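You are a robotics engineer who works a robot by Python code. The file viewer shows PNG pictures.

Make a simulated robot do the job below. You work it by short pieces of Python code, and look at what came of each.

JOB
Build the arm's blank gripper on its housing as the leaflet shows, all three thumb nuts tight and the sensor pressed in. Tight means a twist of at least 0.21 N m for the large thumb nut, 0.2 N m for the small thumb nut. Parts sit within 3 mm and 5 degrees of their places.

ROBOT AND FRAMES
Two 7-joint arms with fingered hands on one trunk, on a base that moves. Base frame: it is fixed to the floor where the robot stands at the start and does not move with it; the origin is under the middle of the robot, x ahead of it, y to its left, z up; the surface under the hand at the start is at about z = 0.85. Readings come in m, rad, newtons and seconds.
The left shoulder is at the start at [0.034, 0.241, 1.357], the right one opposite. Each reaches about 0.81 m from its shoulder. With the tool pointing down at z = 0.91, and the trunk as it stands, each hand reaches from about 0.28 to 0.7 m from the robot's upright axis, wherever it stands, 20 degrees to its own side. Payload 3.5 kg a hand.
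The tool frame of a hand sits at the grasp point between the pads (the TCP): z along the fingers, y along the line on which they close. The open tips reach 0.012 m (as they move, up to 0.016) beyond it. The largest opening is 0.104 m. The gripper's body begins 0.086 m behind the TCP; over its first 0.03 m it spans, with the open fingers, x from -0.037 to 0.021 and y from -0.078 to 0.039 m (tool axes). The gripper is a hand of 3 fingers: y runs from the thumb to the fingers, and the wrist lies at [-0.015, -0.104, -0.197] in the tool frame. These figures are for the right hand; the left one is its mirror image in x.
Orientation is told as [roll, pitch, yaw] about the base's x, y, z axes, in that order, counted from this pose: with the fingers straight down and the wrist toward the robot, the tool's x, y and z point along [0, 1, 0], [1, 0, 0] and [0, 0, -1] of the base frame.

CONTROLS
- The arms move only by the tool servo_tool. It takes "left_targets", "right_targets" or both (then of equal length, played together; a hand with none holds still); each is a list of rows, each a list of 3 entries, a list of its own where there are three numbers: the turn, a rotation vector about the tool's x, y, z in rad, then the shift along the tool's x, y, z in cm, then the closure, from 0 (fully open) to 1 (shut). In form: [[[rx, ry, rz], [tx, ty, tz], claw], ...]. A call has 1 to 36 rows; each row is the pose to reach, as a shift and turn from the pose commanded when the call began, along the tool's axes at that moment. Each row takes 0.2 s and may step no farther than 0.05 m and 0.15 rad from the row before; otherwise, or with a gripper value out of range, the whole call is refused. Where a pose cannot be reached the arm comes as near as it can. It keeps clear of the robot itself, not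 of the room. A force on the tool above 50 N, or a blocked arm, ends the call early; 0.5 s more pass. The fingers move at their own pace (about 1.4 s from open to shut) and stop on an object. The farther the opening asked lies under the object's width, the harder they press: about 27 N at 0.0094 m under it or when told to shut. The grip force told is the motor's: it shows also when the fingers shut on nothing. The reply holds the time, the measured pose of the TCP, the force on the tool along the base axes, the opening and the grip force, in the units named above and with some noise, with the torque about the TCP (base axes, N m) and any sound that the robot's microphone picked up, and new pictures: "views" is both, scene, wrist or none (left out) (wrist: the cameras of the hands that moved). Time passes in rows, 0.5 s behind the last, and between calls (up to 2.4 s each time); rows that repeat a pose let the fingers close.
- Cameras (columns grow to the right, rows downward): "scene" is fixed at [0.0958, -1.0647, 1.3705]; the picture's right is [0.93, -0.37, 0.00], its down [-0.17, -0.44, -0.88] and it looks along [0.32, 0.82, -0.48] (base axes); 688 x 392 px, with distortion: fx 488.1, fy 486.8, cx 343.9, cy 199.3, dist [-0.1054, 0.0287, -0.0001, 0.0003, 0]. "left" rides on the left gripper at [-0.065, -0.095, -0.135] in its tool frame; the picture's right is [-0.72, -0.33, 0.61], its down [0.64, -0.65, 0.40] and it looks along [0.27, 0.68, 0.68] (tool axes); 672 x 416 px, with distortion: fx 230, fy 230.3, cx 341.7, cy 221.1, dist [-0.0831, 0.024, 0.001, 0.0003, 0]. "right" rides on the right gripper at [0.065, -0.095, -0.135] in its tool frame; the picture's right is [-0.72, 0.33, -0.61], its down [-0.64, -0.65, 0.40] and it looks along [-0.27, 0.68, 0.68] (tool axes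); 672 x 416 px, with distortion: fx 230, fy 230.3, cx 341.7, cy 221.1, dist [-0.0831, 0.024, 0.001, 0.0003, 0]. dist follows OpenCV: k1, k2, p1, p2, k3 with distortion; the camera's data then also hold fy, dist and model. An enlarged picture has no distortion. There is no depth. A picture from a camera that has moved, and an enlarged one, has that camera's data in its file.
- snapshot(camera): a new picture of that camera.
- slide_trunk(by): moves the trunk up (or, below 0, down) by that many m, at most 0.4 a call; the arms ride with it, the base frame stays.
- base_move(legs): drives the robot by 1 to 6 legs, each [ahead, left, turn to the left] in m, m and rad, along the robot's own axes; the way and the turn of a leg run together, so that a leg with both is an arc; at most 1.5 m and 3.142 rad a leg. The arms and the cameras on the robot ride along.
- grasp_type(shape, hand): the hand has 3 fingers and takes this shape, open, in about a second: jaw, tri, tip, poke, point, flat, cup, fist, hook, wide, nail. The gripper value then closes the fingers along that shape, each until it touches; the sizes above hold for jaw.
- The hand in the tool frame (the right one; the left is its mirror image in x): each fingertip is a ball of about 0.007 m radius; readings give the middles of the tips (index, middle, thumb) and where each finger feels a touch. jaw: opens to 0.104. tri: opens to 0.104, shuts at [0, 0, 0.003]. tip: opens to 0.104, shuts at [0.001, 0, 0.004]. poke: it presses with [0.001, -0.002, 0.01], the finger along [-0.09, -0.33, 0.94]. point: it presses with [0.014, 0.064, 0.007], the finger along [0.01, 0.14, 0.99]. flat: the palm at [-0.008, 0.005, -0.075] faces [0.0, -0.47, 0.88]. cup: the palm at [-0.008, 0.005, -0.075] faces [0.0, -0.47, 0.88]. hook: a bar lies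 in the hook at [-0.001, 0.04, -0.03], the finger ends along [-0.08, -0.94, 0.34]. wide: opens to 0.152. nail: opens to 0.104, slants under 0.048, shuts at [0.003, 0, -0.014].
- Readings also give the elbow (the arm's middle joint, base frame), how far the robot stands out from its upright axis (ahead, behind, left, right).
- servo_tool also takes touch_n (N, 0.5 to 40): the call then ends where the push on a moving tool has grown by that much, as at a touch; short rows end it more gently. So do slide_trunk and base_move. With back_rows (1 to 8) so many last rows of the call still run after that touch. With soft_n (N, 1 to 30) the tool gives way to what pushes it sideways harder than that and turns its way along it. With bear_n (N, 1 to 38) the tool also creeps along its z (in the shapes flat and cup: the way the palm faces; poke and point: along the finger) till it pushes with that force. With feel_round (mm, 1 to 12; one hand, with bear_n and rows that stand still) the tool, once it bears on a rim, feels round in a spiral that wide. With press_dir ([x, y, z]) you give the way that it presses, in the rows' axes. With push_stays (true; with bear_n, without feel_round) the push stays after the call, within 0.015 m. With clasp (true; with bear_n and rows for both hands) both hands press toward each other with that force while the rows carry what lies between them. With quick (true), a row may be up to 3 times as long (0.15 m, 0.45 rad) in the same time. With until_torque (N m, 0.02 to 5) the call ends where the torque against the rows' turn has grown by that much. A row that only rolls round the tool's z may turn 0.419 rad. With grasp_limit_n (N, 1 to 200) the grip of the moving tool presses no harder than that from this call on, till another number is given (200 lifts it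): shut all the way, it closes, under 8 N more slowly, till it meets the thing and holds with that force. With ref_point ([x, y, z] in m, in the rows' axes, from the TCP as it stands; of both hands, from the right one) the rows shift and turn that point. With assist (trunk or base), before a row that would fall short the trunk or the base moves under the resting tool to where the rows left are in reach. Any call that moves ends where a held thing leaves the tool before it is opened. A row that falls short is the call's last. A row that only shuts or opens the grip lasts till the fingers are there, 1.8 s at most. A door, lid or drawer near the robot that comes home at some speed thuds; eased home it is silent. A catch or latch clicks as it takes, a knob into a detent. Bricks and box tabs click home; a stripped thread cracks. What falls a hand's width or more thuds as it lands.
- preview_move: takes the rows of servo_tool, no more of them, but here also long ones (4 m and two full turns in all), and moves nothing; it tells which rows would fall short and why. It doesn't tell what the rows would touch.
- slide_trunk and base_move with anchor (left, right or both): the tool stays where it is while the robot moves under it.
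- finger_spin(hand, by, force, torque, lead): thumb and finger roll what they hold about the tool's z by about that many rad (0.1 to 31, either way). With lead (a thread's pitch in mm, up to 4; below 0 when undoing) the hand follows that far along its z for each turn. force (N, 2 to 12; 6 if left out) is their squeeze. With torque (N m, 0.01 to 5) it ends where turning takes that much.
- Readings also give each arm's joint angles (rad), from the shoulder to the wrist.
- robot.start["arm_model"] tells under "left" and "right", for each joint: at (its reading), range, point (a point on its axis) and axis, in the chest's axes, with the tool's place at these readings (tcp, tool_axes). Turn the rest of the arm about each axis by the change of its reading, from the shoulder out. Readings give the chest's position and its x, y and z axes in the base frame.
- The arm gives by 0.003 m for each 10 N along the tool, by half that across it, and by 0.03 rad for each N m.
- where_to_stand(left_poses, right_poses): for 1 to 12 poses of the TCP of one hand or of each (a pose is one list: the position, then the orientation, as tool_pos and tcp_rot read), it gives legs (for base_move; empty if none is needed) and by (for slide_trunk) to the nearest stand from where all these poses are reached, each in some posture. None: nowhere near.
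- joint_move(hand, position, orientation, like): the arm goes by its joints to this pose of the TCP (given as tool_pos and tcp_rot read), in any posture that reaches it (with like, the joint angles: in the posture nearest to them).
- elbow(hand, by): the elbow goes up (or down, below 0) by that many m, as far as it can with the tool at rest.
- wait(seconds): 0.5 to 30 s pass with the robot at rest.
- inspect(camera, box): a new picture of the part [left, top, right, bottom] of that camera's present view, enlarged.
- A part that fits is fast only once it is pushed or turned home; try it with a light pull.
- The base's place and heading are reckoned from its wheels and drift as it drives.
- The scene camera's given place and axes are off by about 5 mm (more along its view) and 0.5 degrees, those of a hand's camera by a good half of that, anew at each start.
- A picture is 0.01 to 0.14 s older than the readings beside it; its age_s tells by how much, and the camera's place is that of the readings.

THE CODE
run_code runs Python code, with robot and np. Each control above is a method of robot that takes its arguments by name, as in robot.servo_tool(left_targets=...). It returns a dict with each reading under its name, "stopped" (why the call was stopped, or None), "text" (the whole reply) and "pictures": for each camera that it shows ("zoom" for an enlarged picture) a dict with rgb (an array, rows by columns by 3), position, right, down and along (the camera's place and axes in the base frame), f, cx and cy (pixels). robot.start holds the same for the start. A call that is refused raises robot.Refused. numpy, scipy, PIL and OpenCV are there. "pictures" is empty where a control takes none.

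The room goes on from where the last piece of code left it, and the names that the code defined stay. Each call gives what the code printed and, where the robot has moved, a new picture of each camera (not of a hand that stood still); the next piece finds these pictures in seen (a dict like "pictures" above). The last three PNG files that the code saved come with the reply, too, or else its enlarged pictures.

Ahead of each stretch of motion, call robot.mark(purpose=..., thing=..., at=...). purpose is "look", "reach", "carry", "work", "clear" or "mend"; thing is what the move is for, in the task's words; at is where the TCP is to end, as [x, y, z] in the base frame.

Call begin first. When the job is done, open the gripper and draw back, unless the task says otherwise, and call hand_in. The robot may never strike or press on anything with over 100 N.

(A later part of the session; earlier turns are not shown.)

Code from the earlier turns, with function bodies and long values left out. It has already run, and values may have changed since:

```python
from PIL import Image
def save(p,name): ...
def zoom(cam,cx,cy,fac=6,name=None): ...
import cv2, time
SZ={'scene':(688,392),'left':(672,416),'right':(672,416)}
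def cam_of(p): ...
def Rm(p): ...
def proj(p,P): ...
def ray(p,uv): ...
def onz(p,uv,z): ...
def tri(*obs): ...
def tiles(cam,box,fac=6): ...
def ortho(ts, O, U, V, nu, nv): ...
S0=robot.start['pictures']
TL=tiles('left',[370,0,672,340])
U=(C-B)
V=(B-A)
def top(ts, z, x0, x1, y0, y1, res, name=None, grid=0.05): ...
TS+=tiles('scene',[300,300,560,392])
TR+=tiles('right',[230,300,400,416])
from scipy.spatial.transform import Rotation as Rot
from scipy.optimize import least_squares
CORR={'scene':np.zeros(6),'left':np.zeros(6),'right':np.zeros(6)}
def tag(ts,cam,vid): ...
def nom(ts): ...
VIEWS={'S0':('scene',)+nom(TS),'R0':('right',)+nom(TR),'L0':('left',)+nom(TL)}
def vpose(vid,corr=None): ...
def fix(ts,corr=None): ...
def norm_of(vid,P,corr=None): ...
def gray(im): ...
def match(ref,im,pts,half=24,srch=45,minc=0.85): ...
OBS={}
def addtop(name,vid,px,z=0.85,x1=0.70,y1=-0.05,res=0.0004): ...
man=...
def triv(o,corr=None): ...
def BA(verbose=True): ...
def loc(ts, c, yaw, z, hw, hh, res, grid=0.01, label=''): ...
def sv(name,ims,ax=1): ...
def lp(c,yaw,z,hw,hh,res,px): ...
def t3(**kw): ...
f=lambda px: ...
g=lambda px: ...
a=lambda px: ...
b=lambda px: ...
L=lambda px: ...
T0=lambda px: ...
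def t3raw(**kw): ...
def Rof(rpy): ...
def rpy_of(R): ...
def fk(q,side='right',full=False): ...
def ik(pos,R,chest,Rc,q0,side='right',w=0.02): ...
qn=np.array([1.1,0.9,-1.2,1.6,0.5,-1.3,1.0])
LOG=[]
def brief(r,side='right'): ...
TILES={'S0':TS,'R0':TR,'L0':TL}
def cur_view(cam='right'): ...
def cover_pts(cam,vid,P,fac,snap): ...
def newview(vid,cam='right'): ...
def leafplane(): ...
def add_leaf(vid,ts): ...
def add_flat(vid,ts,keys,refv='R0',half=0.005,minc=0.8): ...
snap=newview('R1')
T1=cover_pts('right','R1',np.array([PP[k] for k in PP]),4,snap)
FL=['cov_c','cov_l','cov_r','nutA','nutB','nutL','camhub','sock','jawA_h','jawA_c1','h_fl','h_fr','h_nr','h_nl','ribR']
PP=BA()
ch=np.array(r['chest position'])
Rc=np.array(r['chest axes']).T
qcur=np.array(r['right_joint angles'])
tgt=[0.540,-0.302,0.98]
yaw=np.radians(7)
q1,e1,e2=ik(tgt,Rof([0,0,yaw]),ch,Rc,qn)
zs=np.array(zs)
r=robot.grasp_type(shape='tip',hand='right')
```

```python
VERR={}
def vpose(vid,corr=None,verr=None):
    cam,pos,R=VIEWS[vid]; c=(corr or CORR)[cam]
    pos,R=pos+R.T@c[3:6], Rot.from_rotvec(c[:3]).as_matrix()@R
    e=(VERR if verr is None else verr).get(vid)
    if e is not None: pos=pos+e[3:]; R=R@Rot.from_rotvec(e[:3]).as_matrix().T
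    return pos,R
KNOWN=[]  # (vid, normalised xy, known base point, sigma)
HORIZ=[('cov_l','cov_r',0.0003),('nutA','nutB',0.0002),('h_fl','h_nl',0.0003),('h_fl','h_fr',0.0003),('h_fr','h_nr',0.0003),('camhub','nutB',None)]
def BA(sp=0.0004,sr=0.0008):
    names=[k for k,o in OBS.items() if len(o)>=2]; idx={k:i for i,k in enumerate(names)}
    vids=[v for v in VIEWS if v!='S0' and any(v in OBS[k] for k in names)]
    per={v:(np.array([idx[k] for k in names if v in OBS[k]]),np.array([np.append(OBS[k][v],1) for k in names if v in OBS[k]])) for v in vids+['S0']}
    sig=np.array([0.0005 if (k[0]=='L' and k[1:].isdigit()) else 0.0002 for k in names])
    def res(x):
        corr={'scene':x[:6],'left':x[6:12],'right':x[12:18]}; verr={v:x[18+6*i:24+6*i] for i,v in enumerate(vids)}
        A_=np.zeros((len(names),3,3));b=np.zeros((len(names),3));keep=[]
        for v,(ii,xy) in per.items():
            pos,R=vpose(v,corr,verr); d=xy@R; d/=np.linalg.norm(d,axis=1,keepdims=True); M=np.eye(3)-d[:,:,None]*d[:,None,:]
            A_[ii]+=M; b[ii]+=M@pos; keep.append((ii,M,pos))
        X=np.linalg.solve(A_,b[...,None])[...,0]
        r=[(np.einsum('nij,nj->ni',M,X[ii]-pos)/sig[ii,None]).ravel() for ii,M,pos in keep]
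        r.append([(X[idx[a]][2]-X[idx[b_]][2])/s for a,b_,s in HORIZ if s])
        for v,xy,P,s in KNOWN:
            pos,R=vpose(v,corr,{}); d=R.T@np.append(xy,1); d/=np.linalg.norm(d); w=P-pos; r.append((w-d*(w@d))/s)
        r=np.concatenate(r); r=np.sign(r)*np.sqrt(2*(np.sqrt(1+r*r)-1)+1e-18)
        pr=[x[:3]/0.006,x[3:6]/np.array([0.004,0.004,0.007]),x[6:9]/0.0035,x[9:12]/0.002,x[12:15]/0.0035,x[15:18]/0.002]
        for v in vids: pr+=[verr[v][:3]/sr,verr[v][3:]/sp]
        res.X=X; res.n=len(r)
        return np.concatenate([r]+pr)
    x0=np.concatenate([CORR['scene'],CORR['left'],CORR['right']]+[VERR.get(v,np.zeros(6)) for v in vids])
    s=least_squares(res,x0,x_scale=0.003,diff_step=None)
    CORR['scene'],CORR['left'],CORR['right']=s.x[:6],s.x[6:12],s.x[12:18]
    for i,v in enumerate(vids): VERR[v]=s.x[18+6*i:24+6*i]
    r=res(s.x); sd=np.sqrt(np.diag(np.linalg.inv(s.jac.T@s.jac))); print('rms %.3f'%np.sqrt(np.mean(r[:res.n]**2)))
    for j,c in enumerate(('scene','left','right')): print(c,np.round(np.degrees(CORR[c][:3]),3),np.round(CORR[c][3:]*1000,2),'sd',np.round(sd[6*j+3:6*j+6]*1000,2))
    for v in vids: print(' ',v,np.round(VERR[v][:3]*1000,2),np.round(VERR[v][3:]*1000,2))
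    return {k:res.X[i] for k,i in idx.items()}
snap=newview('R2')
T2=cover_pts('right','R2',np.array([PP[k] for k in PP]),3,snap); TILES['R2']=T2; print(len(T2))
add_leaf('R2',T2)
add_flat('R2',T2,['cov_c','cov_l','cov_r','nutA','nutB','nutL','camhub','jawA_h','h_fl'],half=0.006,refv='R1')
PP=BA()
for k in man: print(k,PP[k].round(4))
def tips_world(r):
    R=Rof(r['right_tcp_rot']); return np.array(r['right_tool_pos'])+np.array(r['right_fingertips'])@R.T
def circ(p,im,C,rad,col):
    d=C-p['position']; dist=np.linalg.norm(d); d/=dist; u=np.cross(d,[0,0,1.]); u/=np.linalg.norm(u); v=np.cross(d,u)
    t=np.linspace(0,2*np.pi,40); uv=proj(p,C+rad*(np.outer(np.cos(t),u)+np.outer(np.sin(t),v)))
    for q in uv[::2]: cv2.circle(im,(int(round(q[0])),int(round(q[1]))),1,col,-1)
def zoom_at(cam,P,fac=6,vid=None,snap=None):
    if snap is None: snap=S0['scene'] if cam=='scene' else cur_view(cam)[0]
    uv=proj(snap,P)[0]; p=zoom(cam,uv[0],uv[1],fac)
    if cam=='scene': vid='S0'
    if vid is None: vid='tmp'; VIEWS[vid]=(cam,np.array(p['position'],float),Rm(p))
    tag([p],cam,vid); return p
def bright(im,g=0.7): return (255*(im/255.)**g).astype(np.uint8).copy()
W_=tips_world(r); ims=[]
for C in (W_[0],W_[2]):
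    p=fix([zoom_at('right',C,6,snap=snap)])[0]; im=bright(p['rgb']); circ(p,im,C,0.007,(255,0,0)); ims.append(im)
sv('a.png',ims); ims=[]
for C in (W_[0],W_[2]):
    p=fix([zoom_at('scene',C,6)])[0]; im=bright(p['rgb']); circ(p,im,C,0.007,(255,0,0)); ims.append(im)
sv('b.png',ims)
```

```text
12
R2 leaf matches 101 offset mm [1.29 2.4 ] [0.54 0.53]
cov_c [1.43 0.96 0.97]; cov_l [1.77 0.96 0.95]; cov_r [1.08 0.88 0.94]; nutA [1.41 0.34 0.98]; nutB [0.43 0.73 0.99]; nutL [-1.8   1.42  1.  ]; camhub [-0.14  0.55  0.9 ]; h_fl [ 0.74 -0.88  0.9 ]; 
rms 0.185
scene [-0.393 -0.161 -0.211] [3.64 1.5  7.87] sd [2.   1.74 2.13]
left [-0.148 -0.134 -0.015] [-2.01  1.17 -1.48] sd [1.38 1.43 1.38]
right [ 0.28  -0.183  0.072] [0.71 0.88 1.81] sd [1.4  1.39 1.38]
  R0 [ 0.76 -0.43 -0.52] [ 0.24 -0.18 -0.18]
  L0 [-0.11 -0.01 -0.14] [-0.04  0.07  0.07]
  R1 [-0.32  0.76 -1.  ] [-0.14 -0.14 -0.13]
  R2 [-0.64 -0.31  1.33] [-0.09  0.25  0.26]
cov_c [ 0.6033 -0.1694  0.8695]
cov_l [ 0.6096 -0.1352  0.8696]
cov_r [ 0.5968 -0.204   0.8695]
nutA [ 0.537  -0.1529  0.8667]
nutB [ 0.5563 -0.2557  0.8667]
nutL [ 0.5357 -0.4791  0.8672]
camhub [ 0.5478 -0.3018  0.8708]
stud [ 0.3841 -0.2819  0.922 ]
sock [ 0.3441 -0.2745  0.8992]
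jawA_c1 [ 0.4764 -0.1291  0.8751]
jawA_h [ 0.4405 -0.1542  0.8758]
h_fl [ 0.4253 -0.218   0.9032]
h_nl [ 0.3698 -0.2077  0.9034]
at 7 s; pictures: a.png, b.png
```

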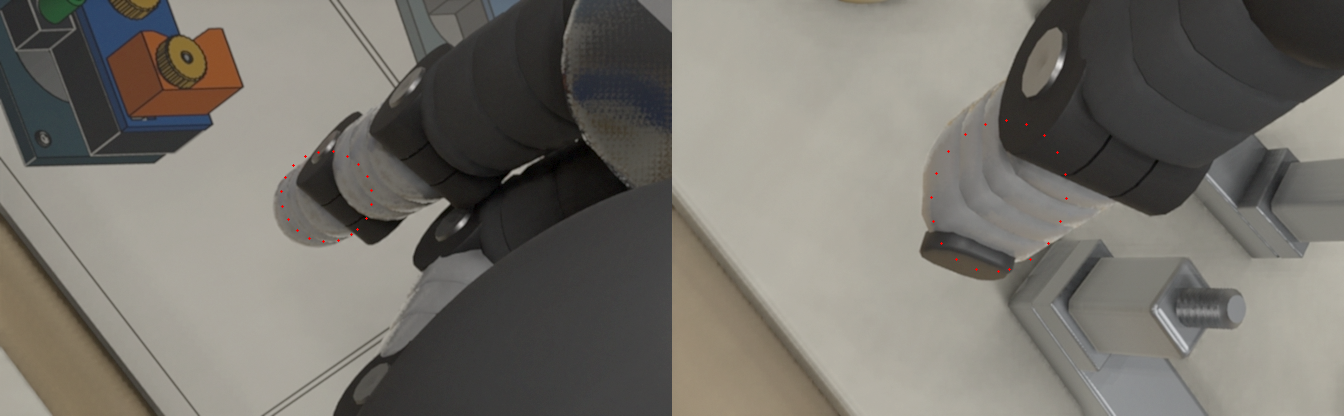

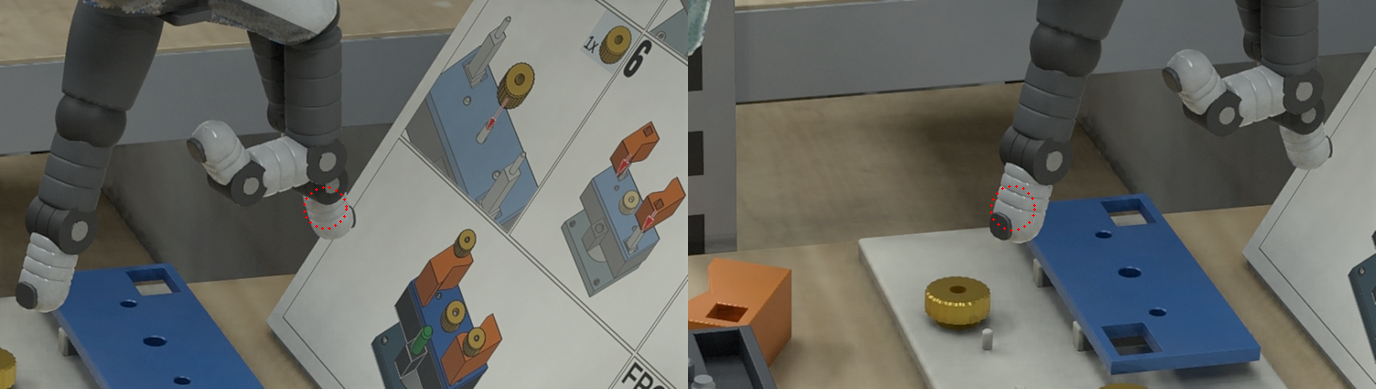

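```python
def face(ts,C,half,res,label=''):
    # view square to the line of sight through C; picture up = as near to +z as can be
    ps=fix(ts); d=C-ps[0]['position']; d/=np.linalg.norm(d); u=np.cross(d,[0,0,1.]); u/=np.linalg.norm(u); v=np.cross(d,u)
    n_=int(round(2*half/res))+1; O=C-u*half-v*half
    im=bright(ortho(ps,O,u*res,v*res,n_,n_)); 
    if label: cv2.putText(im,label,(4,14),0,0.5,(255,255,0),1)
    return im,(lambda px:O+u*res*px[0]+v*res*px[1])
ims=[];FM=[]
for cam in ('right','scene'):
    for C in (W_[0],W_[2]):
        p=zoom_at(cam,C,6,vid='R2',snap=snap if cam=='right' else None); im,fm=face([p],C,0.016,0.00007,cam); cv2.circle(im,(229,229),100,(255,0,0),1); ims.append(im); FM.append(fm)
sv('a.png',ims)
print(snap['position'], np.array(r['right_tool_pos'])+Rof(r['right_tcp_rot'])@np.array([0.065,-0.095,-0.135]))
print(Rof(r['right_tcp_rot']).T@(snap['position']-np.array(r['right_tool_pos'])), (Rm(snap)@Rof(r['right_tcp_rot'])).round(4))
```

```text
[ 0.4372 -0.2494  1.1147] [ 0.43700011 -0.24872446  1.11533466]
[ 0.06430412 -0.09488306 -0.13436661] [[-0.7207  0.3245 -0.6126]
 [-0.6392 -0.6531  0.4061]
 [-0.2684  0.6842  0.6781]]
at 7 s; pictures: a.png
```

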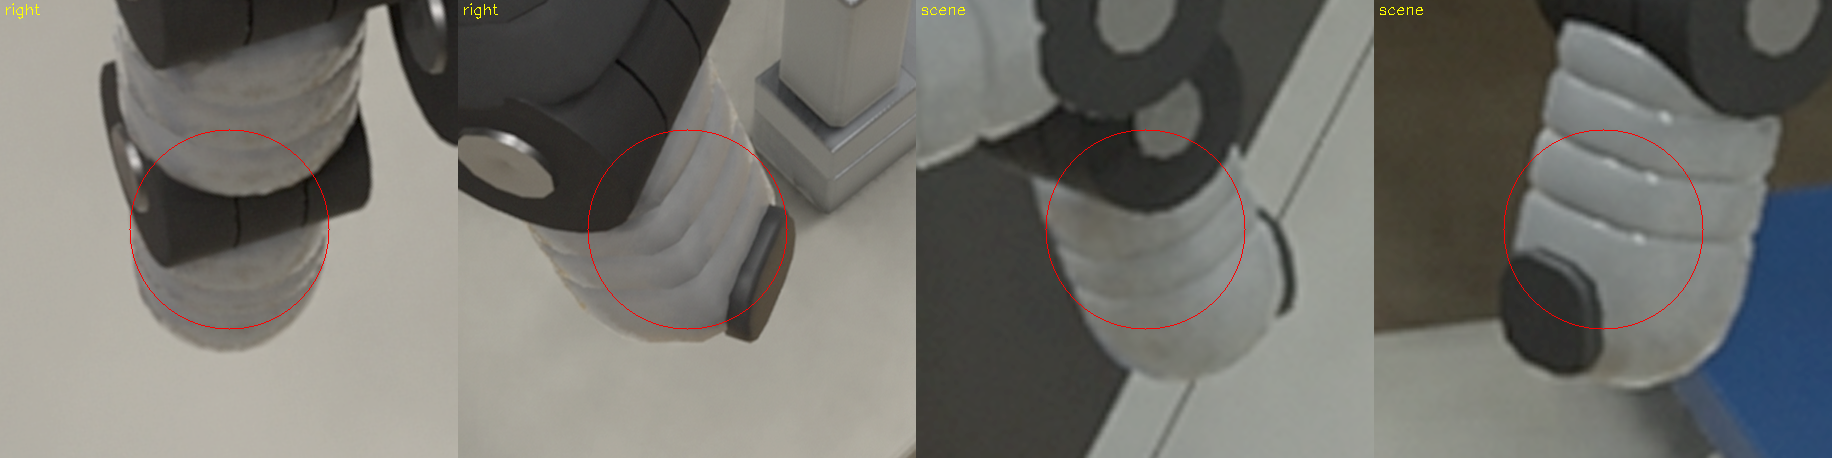

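```python
s_=robot.snapshot(camera='right'); print(s_.keys(), s_['text'], s_['pictures']['right']['position'])
picks=[(228,255),(222,243),(261,280),(251,287)]
Rt_=Rof(r['right_tcp_rot'])
# tool pose implied by the picture's own camera place
TCPc=snap['position']-Rt_@np.array([0.065,-0.095,-0.135]); Wc=TCPc+np.array(r['right_fingertips'])@Rt_.T
KNOWN.clear()
for j,(i,ti) in enumerate(((0,0),(1,2))):
    oR=norm_of('R2',FM[i](picks[i]))[0]; oS=norm_of('S0',FM[i+2](picks[i+2]))[0]
    X=triv({'R2':oR,'S0':oS}); print('tip offset base mm',((X-Wc[ti])*1000).round(2))
    OBS['tip%d'%j]={'R2':oR,'S0':oS}
    KNOWN.append(('R2',oR,Wc[ti]+[0,0,-0.0005],0.0007)); KNOWN.append(('S0',oS,Wc[ti]+[0,0,-0.0005],0.0008))
PP=BA()
for k in man: print(k,PP[k].round(4))
print(((PP['tip0']-Wc[0])*1000).round(2),((PP['tip1']-Wc[2])*1000).round(2))
```

```text
dict_keys(['stopped', 'text', 'taken', 'pictures']) taken [ 0.4372 -0.2494  1.1147]
tip offset base mm [ 2.09  0.1  -3.68]
tip offset base mm [ 1.04 -0.08 -3.89]
rms 0.187
scene [-0.396 -0.152 -0.2  ] [ 2.9  -0.79  7.79] sd [1.44 1.15 1.39]
left [-0.147 -0.131 -0.005] [-2.84  0.91 -3.38] sd [0.97 0.96 0.85]
right [ 0.274 -0.171  0.084] [ 1.88  0.28 -0.33] sd [0.5  0.53 0.65]
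  R0 [ 0.78 -0.4  -0.51] [ 0.32 -0.13 -0.32]
  L0 [-0.12 -0.02 -0.13] [-0.08  0.07  0.15]
  R1 [-0.3   0.68 -0.98] [-0.1  -0.09 -0.12]
  R2 [-0.59 -0.23  1.35] [-0.29  0.27  0.43]
cov_c [ 0.602  -0.1694  0.8724]
cov_l [ 0.6084 -0.1352  0.8724]
cov_r [ 0.5956 -0.2039  0.8723]
nutA [ 0.5359 -0.1529  0.8695]
nutB [ 0.5552 -0.2556  0.8696]
nutL [ 0.5346 -0.4786  0.8701]
camhub [ 0.5467 -0.3016  0.8736]
stud [ 0.3833 -0.2817  0.9248]
sock [ 0.3433 -0.2744  0.902 ]
jawA_c1 [ 0.4754 -0.1292  0.878 ]
jawA_h [ 0.4395 -0.1542  0.8786]
h_fl [ 0.4244 -0.218   0.906 ]
h_nl [ 0.3689 -0.2077  0.9062]
[ 0.9   0.28 -0.95] [ 0.04  0.07 -1.17]
at 7 s; pictures: none, as the robot has not moved
```

```python
from scipy.spatial.transform import Slerp
from scipy.interpolate import PchipInterpolator
CMD={'p':np.array(tgt),'R':Rof([0,0,yaw]),'c':0.0}
D=np.radians
def mkrows(ps,Rs,cs):
    rows=[]
    for p,R,c in zip(ps,Rs,cs):
        rv=Rot.from_matrix(CMD['R'].T@R).as_rotvec(); t=CMD['R'].T@(np.array(p)-CMD['p'])*100
        rows.append([[float(x) for x in rv],[float(x) for x in t],float(np.clip(c,0,1))])
    return rows
def path(way,v=0.035,w=0.11,hold=0,nmin=2):
    # way: list of (pos, yaw or R or None, claw or None); a flowing, eased path from the commanded pose
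    P=[CMD['p']];Rs=[CMD['R']];C=[CMD['c']]
    for p,o,c in way:
        P.append(np.array(p,float)); Rs.append(Rs[-1] if o is None else (Rof([0,0,o]) if np.isscalar(o) else o)); C.append(C[-1] if c is None else c)
    P=np.array(P); rv=np.array([Rot.from_matrix(Rs[0].T@R).as_rotvec() for R in Rs])
    seg=[max(np.linalg.norm(P[i+1]-P[i])/v,np.linalg.norm(rv[i+1]-rv[i])/w,abs(C[i+1]-C[i])*6,0.5) for i in range(len(P)-1)]
    s=np.concatenate([[0],np.cumsum(seg)]); f=PchipInterpolator(s,np.c_[P,rv,C])
    N=max(nmin,int(np.ceil(s[-1]*1.15))+1)
    while True:
        u=np.arange(1,N+1)/N; k=min(0.45,2.0/N)
        vel=np.minimum(1,np.minimum((u-0.5/N)/k,(1-u+0.5/N)/k)); e=np.cumsum(vel); e=e/e[-1]*s[-1]; Y=f(e)
        Y0=np.vstack([f(0),Y]); dp=np.linalg.norm(np.diff(Y0[:,:3],axis=0),axis=1).max(); dr=np.linalg.norm(np.diff(Y0[:,3:6],axis=0),axis=1).max()
        if dp<0.048 and dr<0.145: break
        N+=1
    ps=list(Y[:,:3]); RR=[Rs[0]@Rot.from_rotvec(y).as_matrix() for y in Y[:,3:6]]; cs=list(Y[:,6])
    return ps+[ps[-1]]*hold,RR+[RR[-1]]*hold,cs+[cs[-1]]*hold
def run(pl,quiet=False,resync=False,**kw):
    global LAST
    ps,Rs,cs=pl; rows=mkrows(ps,Rs,cs)
    r=robot.servo_tool(right_targets=rows,**kw); LAST=r
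    if r['stopped'] or resync:
        CMD['p']=np.array(r['right_tool_pos']); CMD['R']=Rof(r['right_tcp_rot']); CMD['c']=cs[-1]
    else: CMD['p']=np.array(ps[-1]); CMD['R']=Rs[-1]; CMD['c']=cs[-1]
    brief(r)
    known=('t:','left_','right_tool_pos','right_tcp_rot','right_force:','right_moment:','right_finger_gap','right_gripper_force','right_shape','right_elbow','trunk travel','robot x','stands out','chest axes')
    if not quiet: print('   ',' | '.join(l for l in r['text'].split('\n') if not l.startswith(known)))
    print('    rows',len(rows),'meas-cmd mm',((np.array(r['right_tool_pos'])-np.array(ps[-1]))*1000).round(1))
    return r
def prev(pl):
    r=robot.preview_move(right_targets=mkrows(*pl)); print('preview:',r['text'].replace('\n',' | ')[:600]); return r
def gapc(g): return 1-g/0.104
CAM=PP['camhub'].copy()
pl=path([((CAM[0],CAM[1],0.93),D(7),gapc(0.04)),((CAM[0],CAM[1],0.889),D(7),gapc(0.025))],v=0.025,hold=1)
prev(pl)
r=run(pl)
snap=newview('R3'); T3=cover_pts('right','R3',np.array([PP[k] for k in PP if k[:3]!='tip']),2.5,snap); TILES['R3']=T3
add_leaf('R3',T3); add_flat('R3',T3,['cov_c','cov_l','cov_r','nutA','nutB'],half=0.006,refv='R2')
pz=zoom_at('right',CAM,4,'R3',snap); ps_=zoom_at('scene',CAM+[0,0,0.01],6)
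ims=[]
for p in (pz,ps_):
    p=fix([p])[0]; im=bright(p['rgb']); 
    for C in tips_world(r)[[0,2]]: circ(p,im,C,0.007,(255,0,0))
    uv=proj(p,CAM)[0]; cv2.drawMarker(im,(int(round(uv[0])),int(round(uv[1]))),(0,255,255),cv2.MARKER_CROSS,10,1); ims.append(im[:392,:672])
sv('a.png',ims)
```

```text
preview: every row is in reach | right fingertips at the last pose, as now bent (base frame): [[0.604, -0.294, 0.886], [0.545, -0.311, 0.931], [0.488, -0.309, 0.887]]
t 8.9 stop None | pos [0.5469, -0.3032, 0.8892] rot [ 0.11 -0.06  6.88] F [0.3, 0.6, -0.6] M [0.01, -0.03, -0.02] gap 0.0226 gf 0.0
    right_fingertips: [[0.0009, 0.0145, 0.0037], [-0.0095, -0.0036, -0.0478], [-0.0002, -0.0175, 0.0021]] | right_joint angles: [0.986, 1.0, -1.107, 1.733, 0.808, -0.953, 0.682] | right joints allow a turn about the tool's z of: [2.618, -1.745] | chest position: [0.0398, 0.0008, 1.2288]
    rows 9 meas-cmd mm [ 0.2 -1.6  0.2]
R3 leaf matches 94 offset mm [ 0.2  -0.53] [0.09 0.38]
cov_c [-0.17 -0.98  0.97]; cov_l [-0.36 -1.    0.95]; cov_r [-0.08 -0.84  0.95]; nutB [ 0.21 -0.8   0.99]; 
Traceback (most recent call last):
  File "code20", line 56, in <module>
    sv('a.png',ims)
    ~~^^^^^^^^^^^^^
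  File "code7", line 15, in sv
    def sv(name,ims,ax=1): Image.fromarray(np.concatenate(ims,ax)).save(name)
                                           ~~~~~~~~~~~~~~^^^^^^^^
ValueError: all the input array dimensions except for the concatenation axis must match exactly, but along dimension 0, the array at index 0 has size 392 and the array at index 1 has size 389
at 9 s; pictures: scene, right, 177_zoom.png, 178_zoom.png, 179_zoom.png
```

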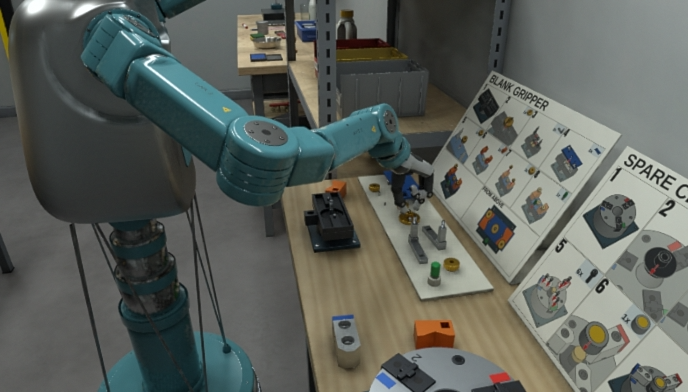

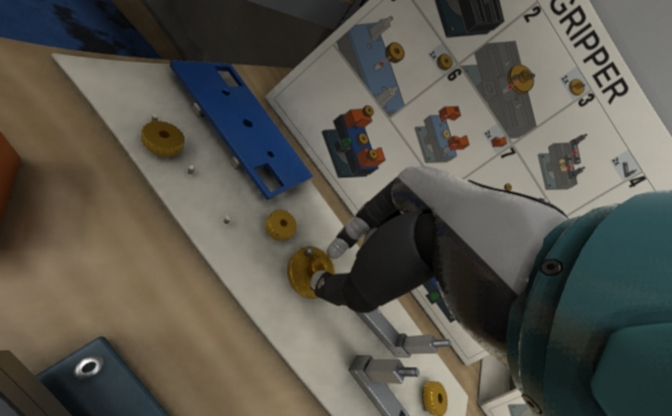

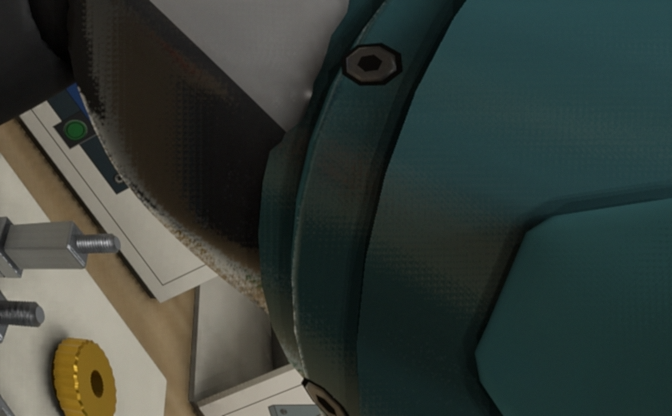

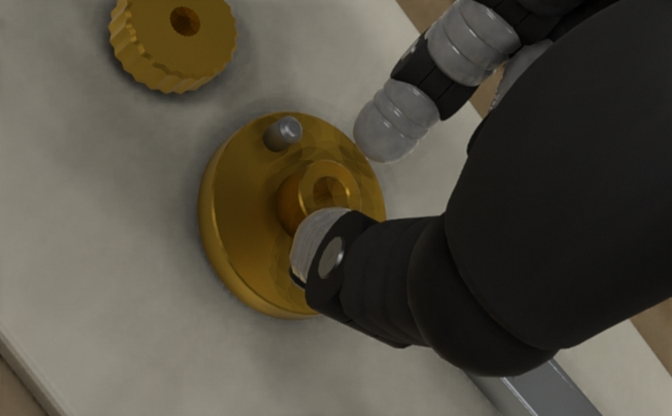

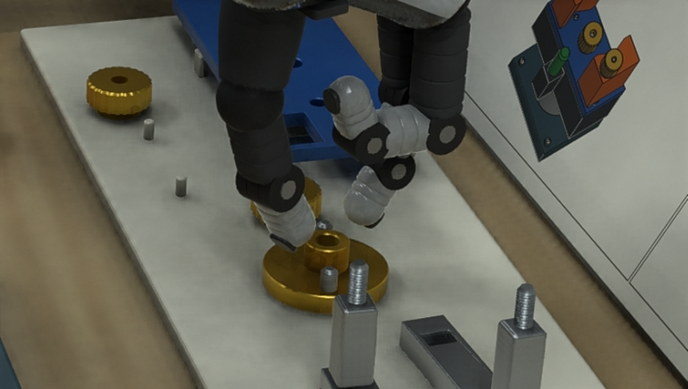

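```python
def sv(name,ims,ax=1):
    o=1-ax; m=max(i.shape[o] for i in ims)
    ims=[np.pad(i,[(0,m-i.shape[0]) if o==0 else (0,0),(0,m-i.shape[1]) if o==1 else (0,0),(0,0)]) for i in ims]
    Image.fromarray(np.concatenate(ims,ax)).save(name)
PP=BA(sp=0.0005)
MOUNT=np.array([0.065,-0.095,-0.135])
Rmount=Rm(S0['right'])@Rof(robot.start['right_tcp_rot'])
def tool_of(vid):
    cam,pos,R=VIEWS[vid]; e=VERR.get(vid,np.zeros(6)); Rt=Rot.from_rotvec(e[:3]).as_matrix()@R.T@Rmount
    return pos+e[3:]-Rt@MOUNT,Rt
Pt,Rt=tool_of('R3'); print('tool by camera',Pt.round(4),np.degrees(rpy_of(Rt)).round(2),'cmd',CMD['p'].round(4),'cam',PP['camhub'].round(4))
Wt=Pt+np.array(r['right_fingertips'])@Rt.T
ims=[]
for p in (pz,ps_):
    im,fm=face([p],PP['camhub']+[0,0,0.008],0.032,0.00008); 
    c0=fm((0,0)); u=fm((1,0))-c0; v=fm((0,1))-c0; pos=fix([p])[0]['position']; nn=np.cross(u,v)
    for C in Wt[[0,2]]:
        d=C-pos; s=((c0-pos)@nn)/(d@nn); X=pos+d*s; cv2.circle(im,(int((X-c0)@u/(u@u)),int((X-c0)@v/(v@v))),int(0.007*s/0.00008),(255,0,0),1)
    ims.append(im)
sv('a.png',ims)
```

```text
rms 0.195
scene [-0.422 -0.157 -0.176] [ 2.96 -0.5   8.5 ] sd [1.45 1.14 1.38]
left [-0.148 -0.118 -0.008] [-2.48  0.7  -3.24] sd [0.98 0.99 0.9 ]
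right [ 0.237 -0.2    0.079] [ 1.71  0.49 -0.18] sd [0.49 0.52 0.63]
  R0 [ 0.98 -0.31 -0.58] [ 0.39 -0.14 -0.4 ]
  L0 [-0.11 -0.03 -0.13] [-0.12  0.08  0.21]
  R1 [-0.07  0.71 -1.06] [ 0.05 -0.08 -0.12]
  R2 [-0.55 -0.13  1.22] [-0.26  0.22  0.68]
  R3 [-0.45 -0.27  0.29] [-0.32  0.09 -0.25]
tool by camera [ 0.5453 -0.3027  0.889 ] [ 0.24 -0.04  6.85] cmd [ 0.5467 -0.3016  0.889 ] cam [ 0.5467 -0.3017  0.8739]
at 9 s; pictures: a.png
```

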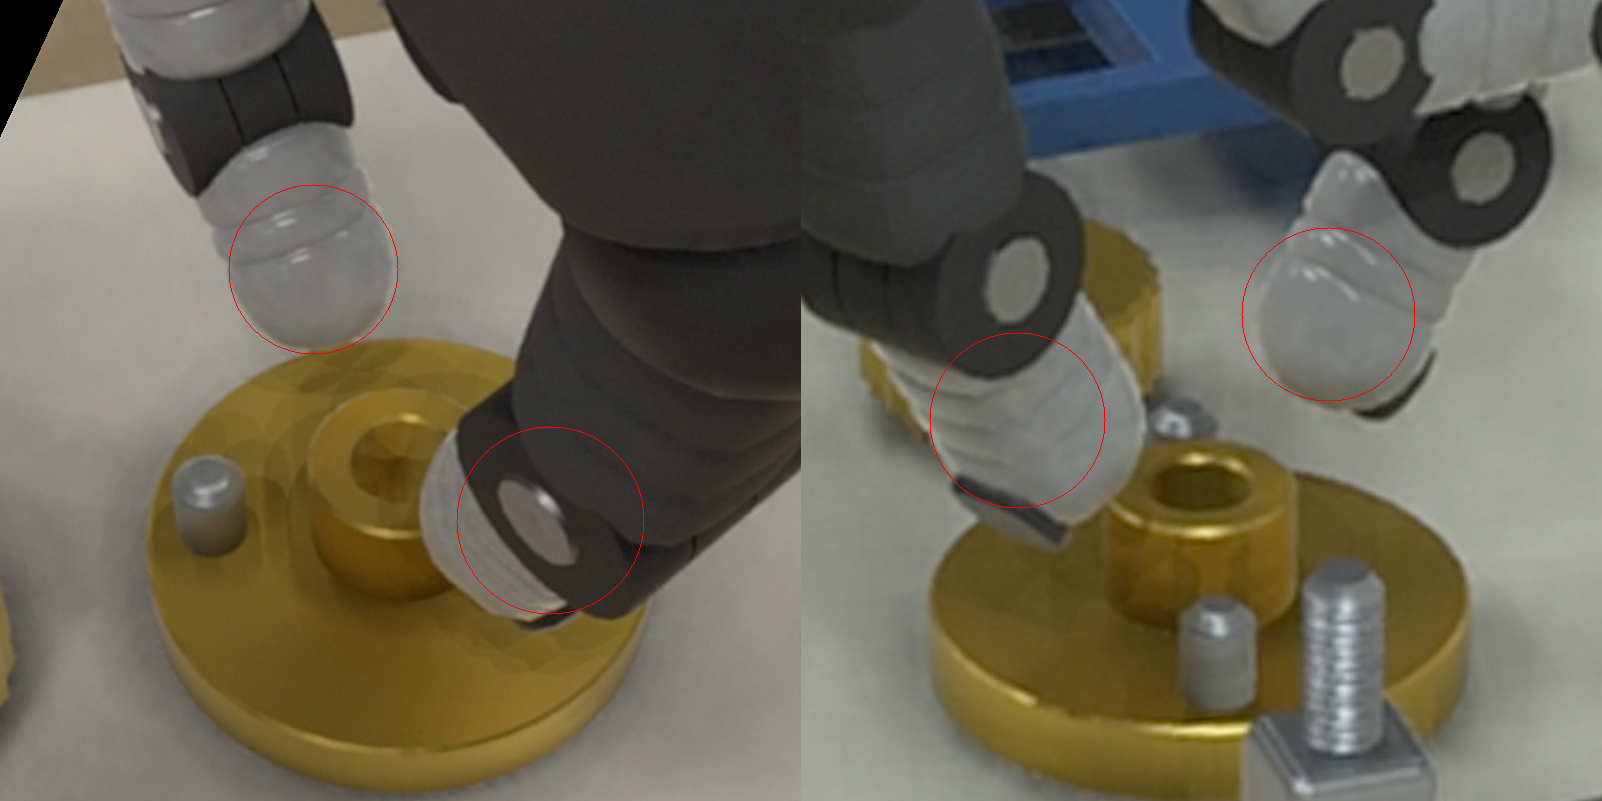

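```python
def pair(r,C,half=0.032,res=0.00008,name='a.png',tips=True,pts=None,fac=4,vid=None,snap=None):
    global PZ
    if snap is None: snap=cur_view('right')[0]
    PZ=[zoom_at('right',C,fac,vid=vid,snap=snap),zoom_at('scene',C,6)]; ims=[]; fms=[]
    for p in PZ:
        im,fm=face([p],np.array(C,float),half,res); fms.append(fm)
        c0=fm((0,0)); u=fm((1,0))-c0; v=fm((0,1))-c0; pos=fix([p])[0]['position']; nn=np.cross(u,v)
        def px(X):
            d=X-pos; s=((c0-pos)@nn)/(d@nn); Y=pos+d*s; return (int(round((Y-c0)@u/(u@u))),int(round((Y-c0)@v/(v@v)))),s
        if tips:
            for X in tips_world(r)[[0,2] if r['right_shape'] in('tip','nail') else [0,1,2]]:
                q,s=px(X); cv2.circle(im,q,int(0.007*s/res),(255,0,0),1)
        if pts is not None:
            for X in pts: cv2.circle(im,px(np.array(X))[0],1,(0,255,255),-1)
        ims.append(im)
    sv(name,ims); return fms
pl=path([((CAM[0],CAM[1]+0.0003,0.888),None,gapc(0.034)),((CAM[0],CAM[1]+0.0004,0.880),None,None)],v=0.004,hold=1)
r=run(pl,touch_n=4)
fms=pair(r,PP['camhub'])
```

```text
t 10.3 stop None | pos [0.5469, -0.3003, 0.8791] rot [ 0.11 -0.06  6.88] F [0.3, -0.4, -1.3] M [-0.05, -0.01, 0.01] gap 0.0357 gf 0.1
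    right_fingertips: [[0.0, 0.0234, 0.0043], [-0.0091, -0.0042, -0.0477], [0.0004, -0.0241, 0.0031]] | right_joint angles: [0.972, 0.984, -1.11, 1.717, 0.791, -0.937, 0.688] | right joints allow a turn about the tool's z of: [2.618, -1.745] | chest position: [0.0397, 0.0008, 1.2288]
    rows 5 meas-cmd mm [ 0.2  0.9 -0.9]
at 10 s; pictures: scene, right, a.png
```

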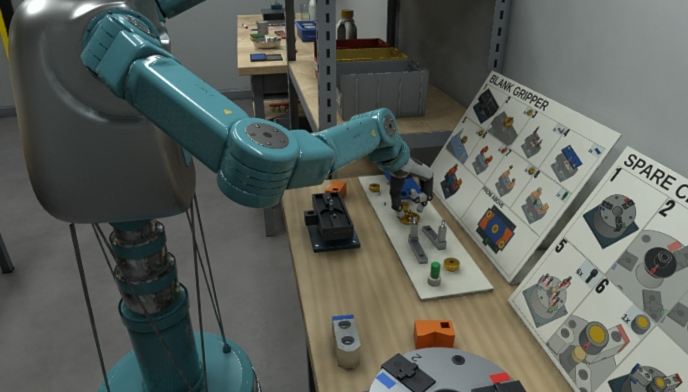

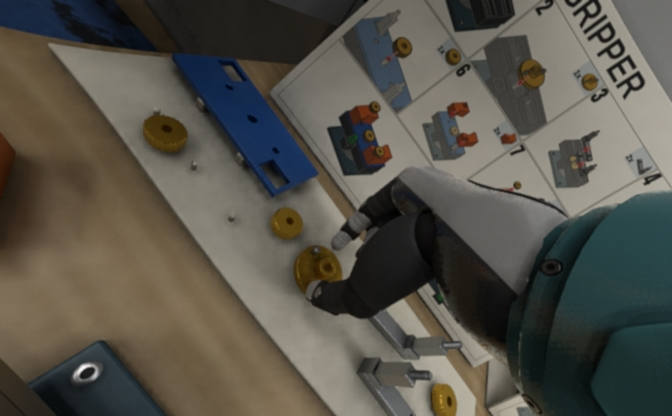

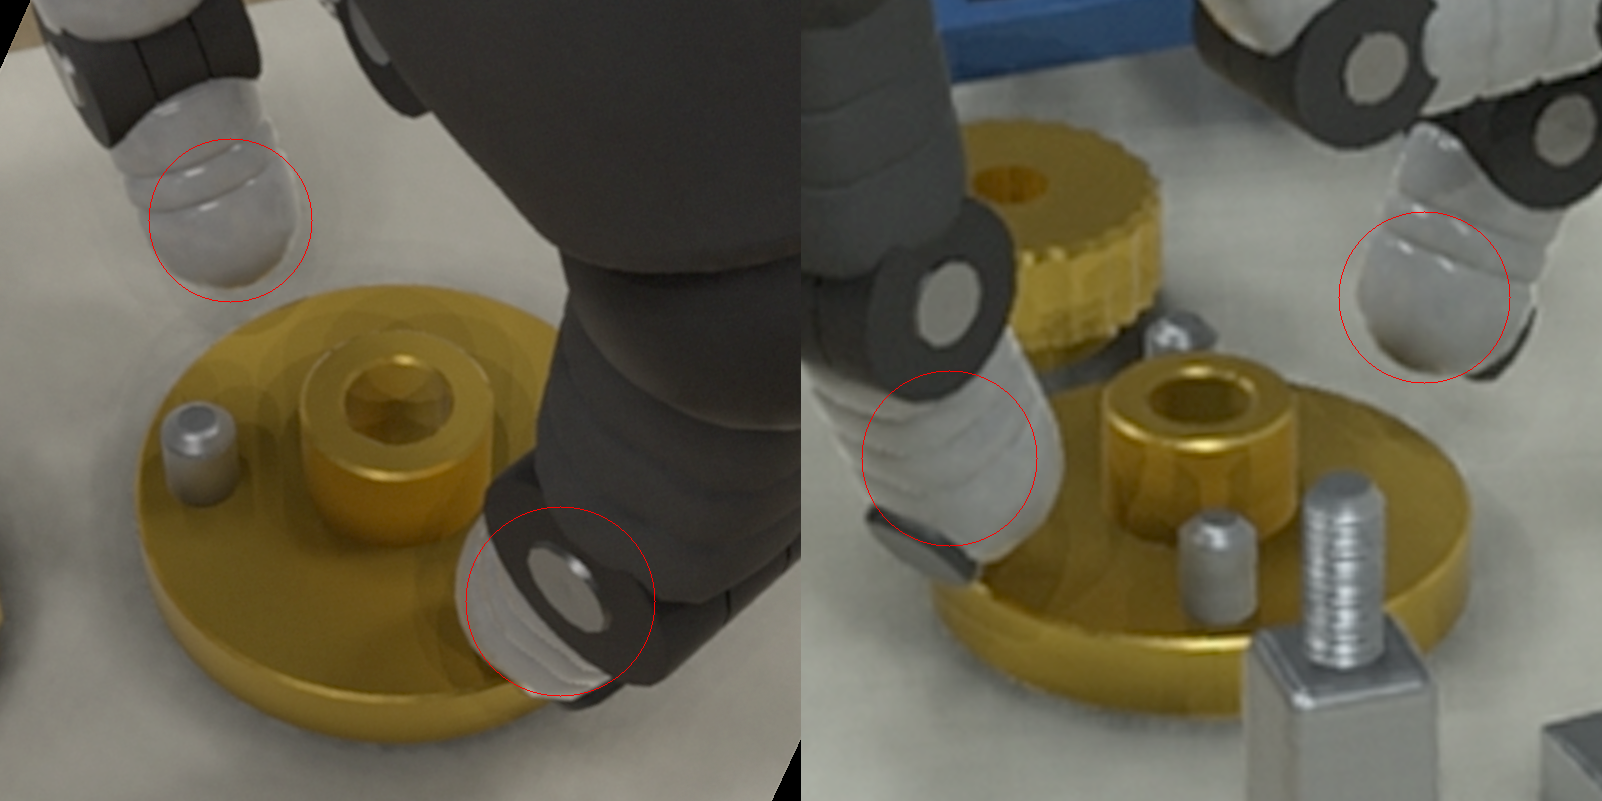

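```python
pl=path([((CAM[0]-0.0002,CAM[1]+0.0002,0.8752),None,gapc(0.027))],v=0.0015)
r=run(pl,touch_n=3)
def grip(limit,c=1.0,**kw):
    return run(([CMD['p']],[CMD['R']],[c]),grasp_limit_n=limit,**kw)
if not r['stopped']:
    r=grip(15)
fms=pair(r,PP['camhub'])
```

```text
t 11.9 stop None | pos [0.5467, -0.3, 0.8778] rot [ 0.23 -0.17  6.88] F [-1.1, 1.3, 1.7] M [0.0, 0.02, 0.01] gap 0.0234 gf 2.2
    right_fingertips: [[0.0009, 0.0141, 0.0039], [-0.0083, -0.0047, -0.0528], [0.0005, -0.0159, 0.0022]] | right_touch: [[0.0037, 0.0143, 0.0109], -, [0.003, -0.0157, 0.0077]] | right_joint angles: [0.965, 0.986, -1.11, 1.716, 0.784, -0.93, 0.691] | right joints allow a turn about the tool's z of: [2.618, -1.745] | chest position: [0.0395, 0.001, 1.2288]
    rows 5 meas-cmd mm [0.2 1.4 2.6]
t 12.7 stop stopped in row 1 (right hand): the held thing left the tool; the commanded pose is now the measured one | pos [0.5466, -0.2999, 0.8781] rot [ 0.23 -0.11  6.88] F [0.5, 0.2, 0.1] M [0.01, -0.03, -0.01] gap 0.0182 gf 15.1
    right_mean force: [-1.01, -0.2, 3.41] | right_fingertips: [[0.001, 0.0113, 0.003], [-0.0091, -0.0023, -0.0563], [0.0007, -0.013, 0.0016]] | right_touch: [[0.0002, 0.0068, 0.0032], -, [0.0, -0.0075, 0.0012]] | right_joint angles: [0.965, 0.986, -1.11, 1.717, 0.785, -0.934, 0.691] | right joints allow a turn about the tool's z of: [2.618, -1.745] | chest position: [0.0398, 0.0008, 1.2287] | stopped in row 1 (right hand): the held thing left the tool; the commanded pose is now the measured one
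    rows 1 meas-cmd mm [0.1 1.5 2.9]
at 13 s; pictures: scene, right, a.png
```

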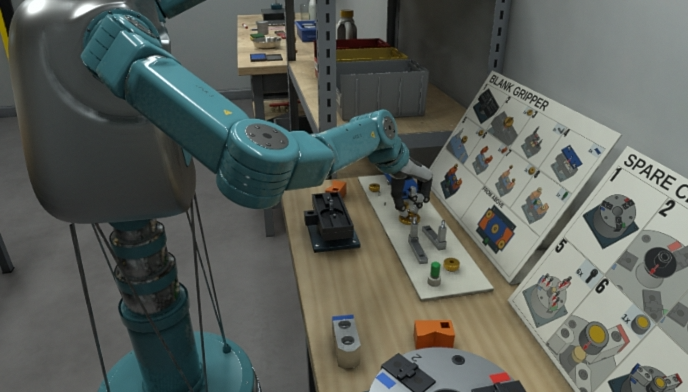

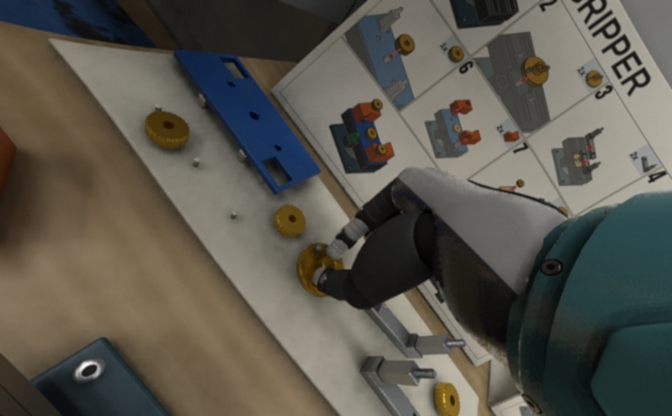

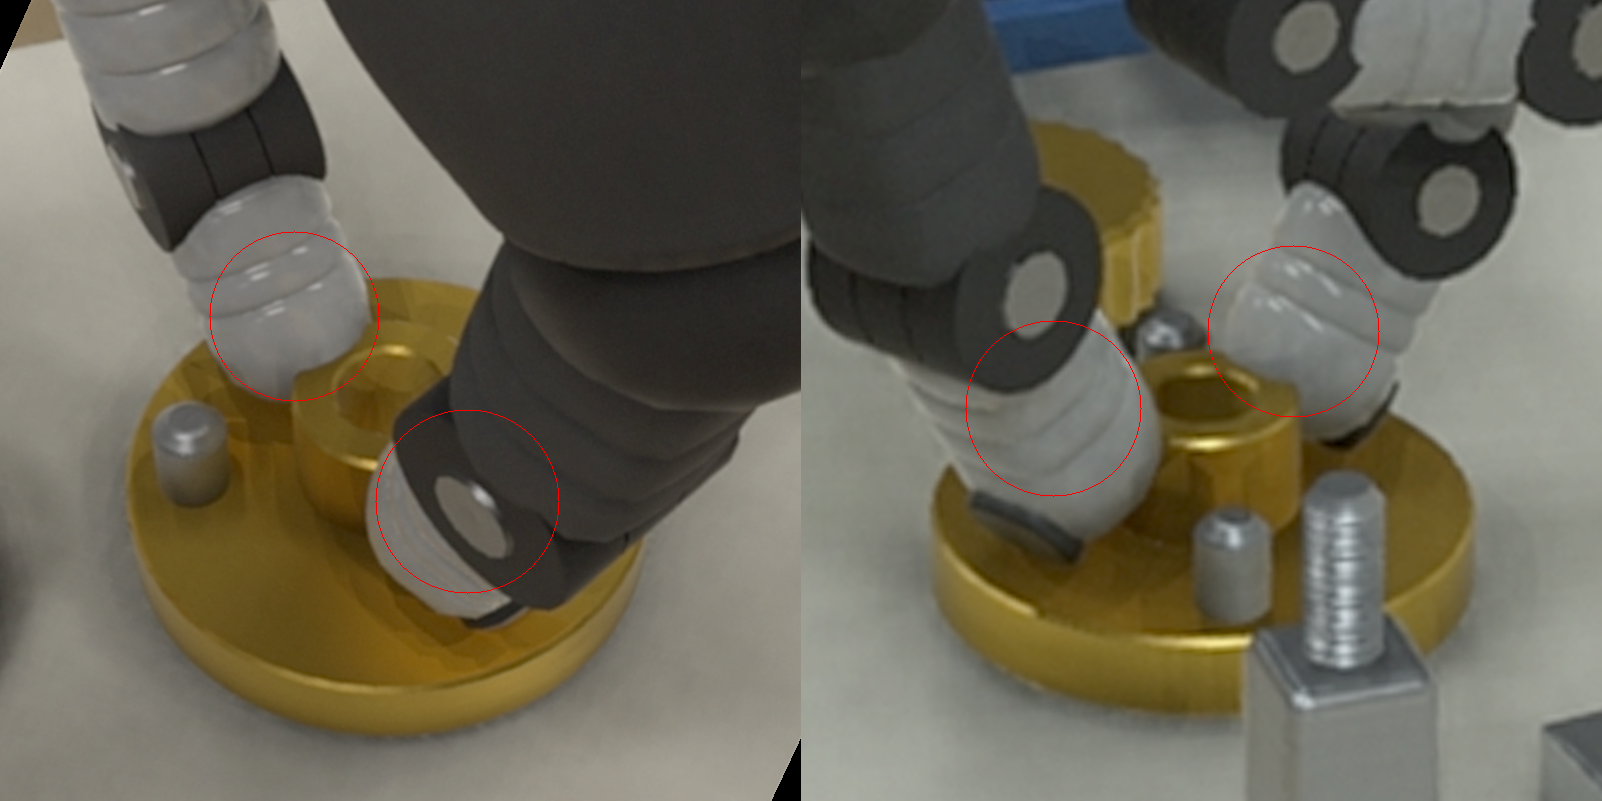

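```python
HCx=np.mean([PP[k] for k in ('h_fl','h_fr','h_nl','h_nr')],0); ST=PP['stud'].copy(); print(HCx,ST,[PP[k].round(4) for k in ('h_fl','h_fr','h_nl','h_nr')])
d=(PP['h_fl']-PP['h_fr']); HY=np.arctan2(d[1],d[0])-np.pi/2; print('housing yaw',np.degrees(HY))
robot.mark(purpose='carry',thing='cam disc (leaflet step 2)',at=[float(ST[0]),float(ST[1]),0.911])
p0=CMD['p'].copy()
pl=path([(p0+[0,0,0.02],D(7),1),(p0+[-0.03,0.003,0.07],D(-8),1),((ST[0]+0.03,ST[1]-0.004,0.962),D(-58),1),((ST[0],ST[1],0.954),D(-68.3),1)],v=0.025,w=0.12,hold=1)
pv=prev(pl)
if 'every row is in reach' in pv['text']:
    r=run(pl)
    fms=pair(r,ST+[0,0,0.012],half=0.04,res=0.0001)
```

```text
[ 0.38389267 -0.28174737  0.90638228] [ 0.38340239 -0.28186065  0.9249313 ] [array([ 0.4245, -0.2181,  0.9062]), array([ 0.3992, -0.3556,  0.9065]), array([ 0.3691, -0.2079,  0.9064]), array([ 0.3428, -0.3454,  0.9065])]
housing yaw -10.414730132808044
preview: every row is in reach | right fingertips at the last pose, as now bent (base frame): [[0.388, -0.294, 0.95], [0.373, -0.284, 1.009], [0.378, -0.271, 0.951]]
t 14.0 stop stopped in row 4 (right hand): the held thing left the tool; the commanded pose is now the measured one | pos [0.5426, -0.3003, 0.9136] rot [ 0.06 -0.11  4.7 ] F [0.0, -0.1, 0.6] M [0.0, 0.04, 0.0] gap 0.0023 gf 0.1
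    right_fingertips: [[0.001, 0.0088, 0.0052], [-0.0076, -0.0045, -0.0462], [-0.0001, -0.0091, 0.0034]] | right_joint angles: [1.002, 1.014, -1.07, 1.805, 0.801, -1.047, 0.738] | right joints allow a turn about the tool's z of: [2.793, -2.094] | chest position: [0.0403, 0.0006, 1.2287] | stopped in row 4 (right hand): the held thing left the tool; the commanded pose is now the measured one
    rows 16 meas-cmd mm [159.2 -18.4 -40.4]
at 14 s; pictures: scene, right, a.png
```

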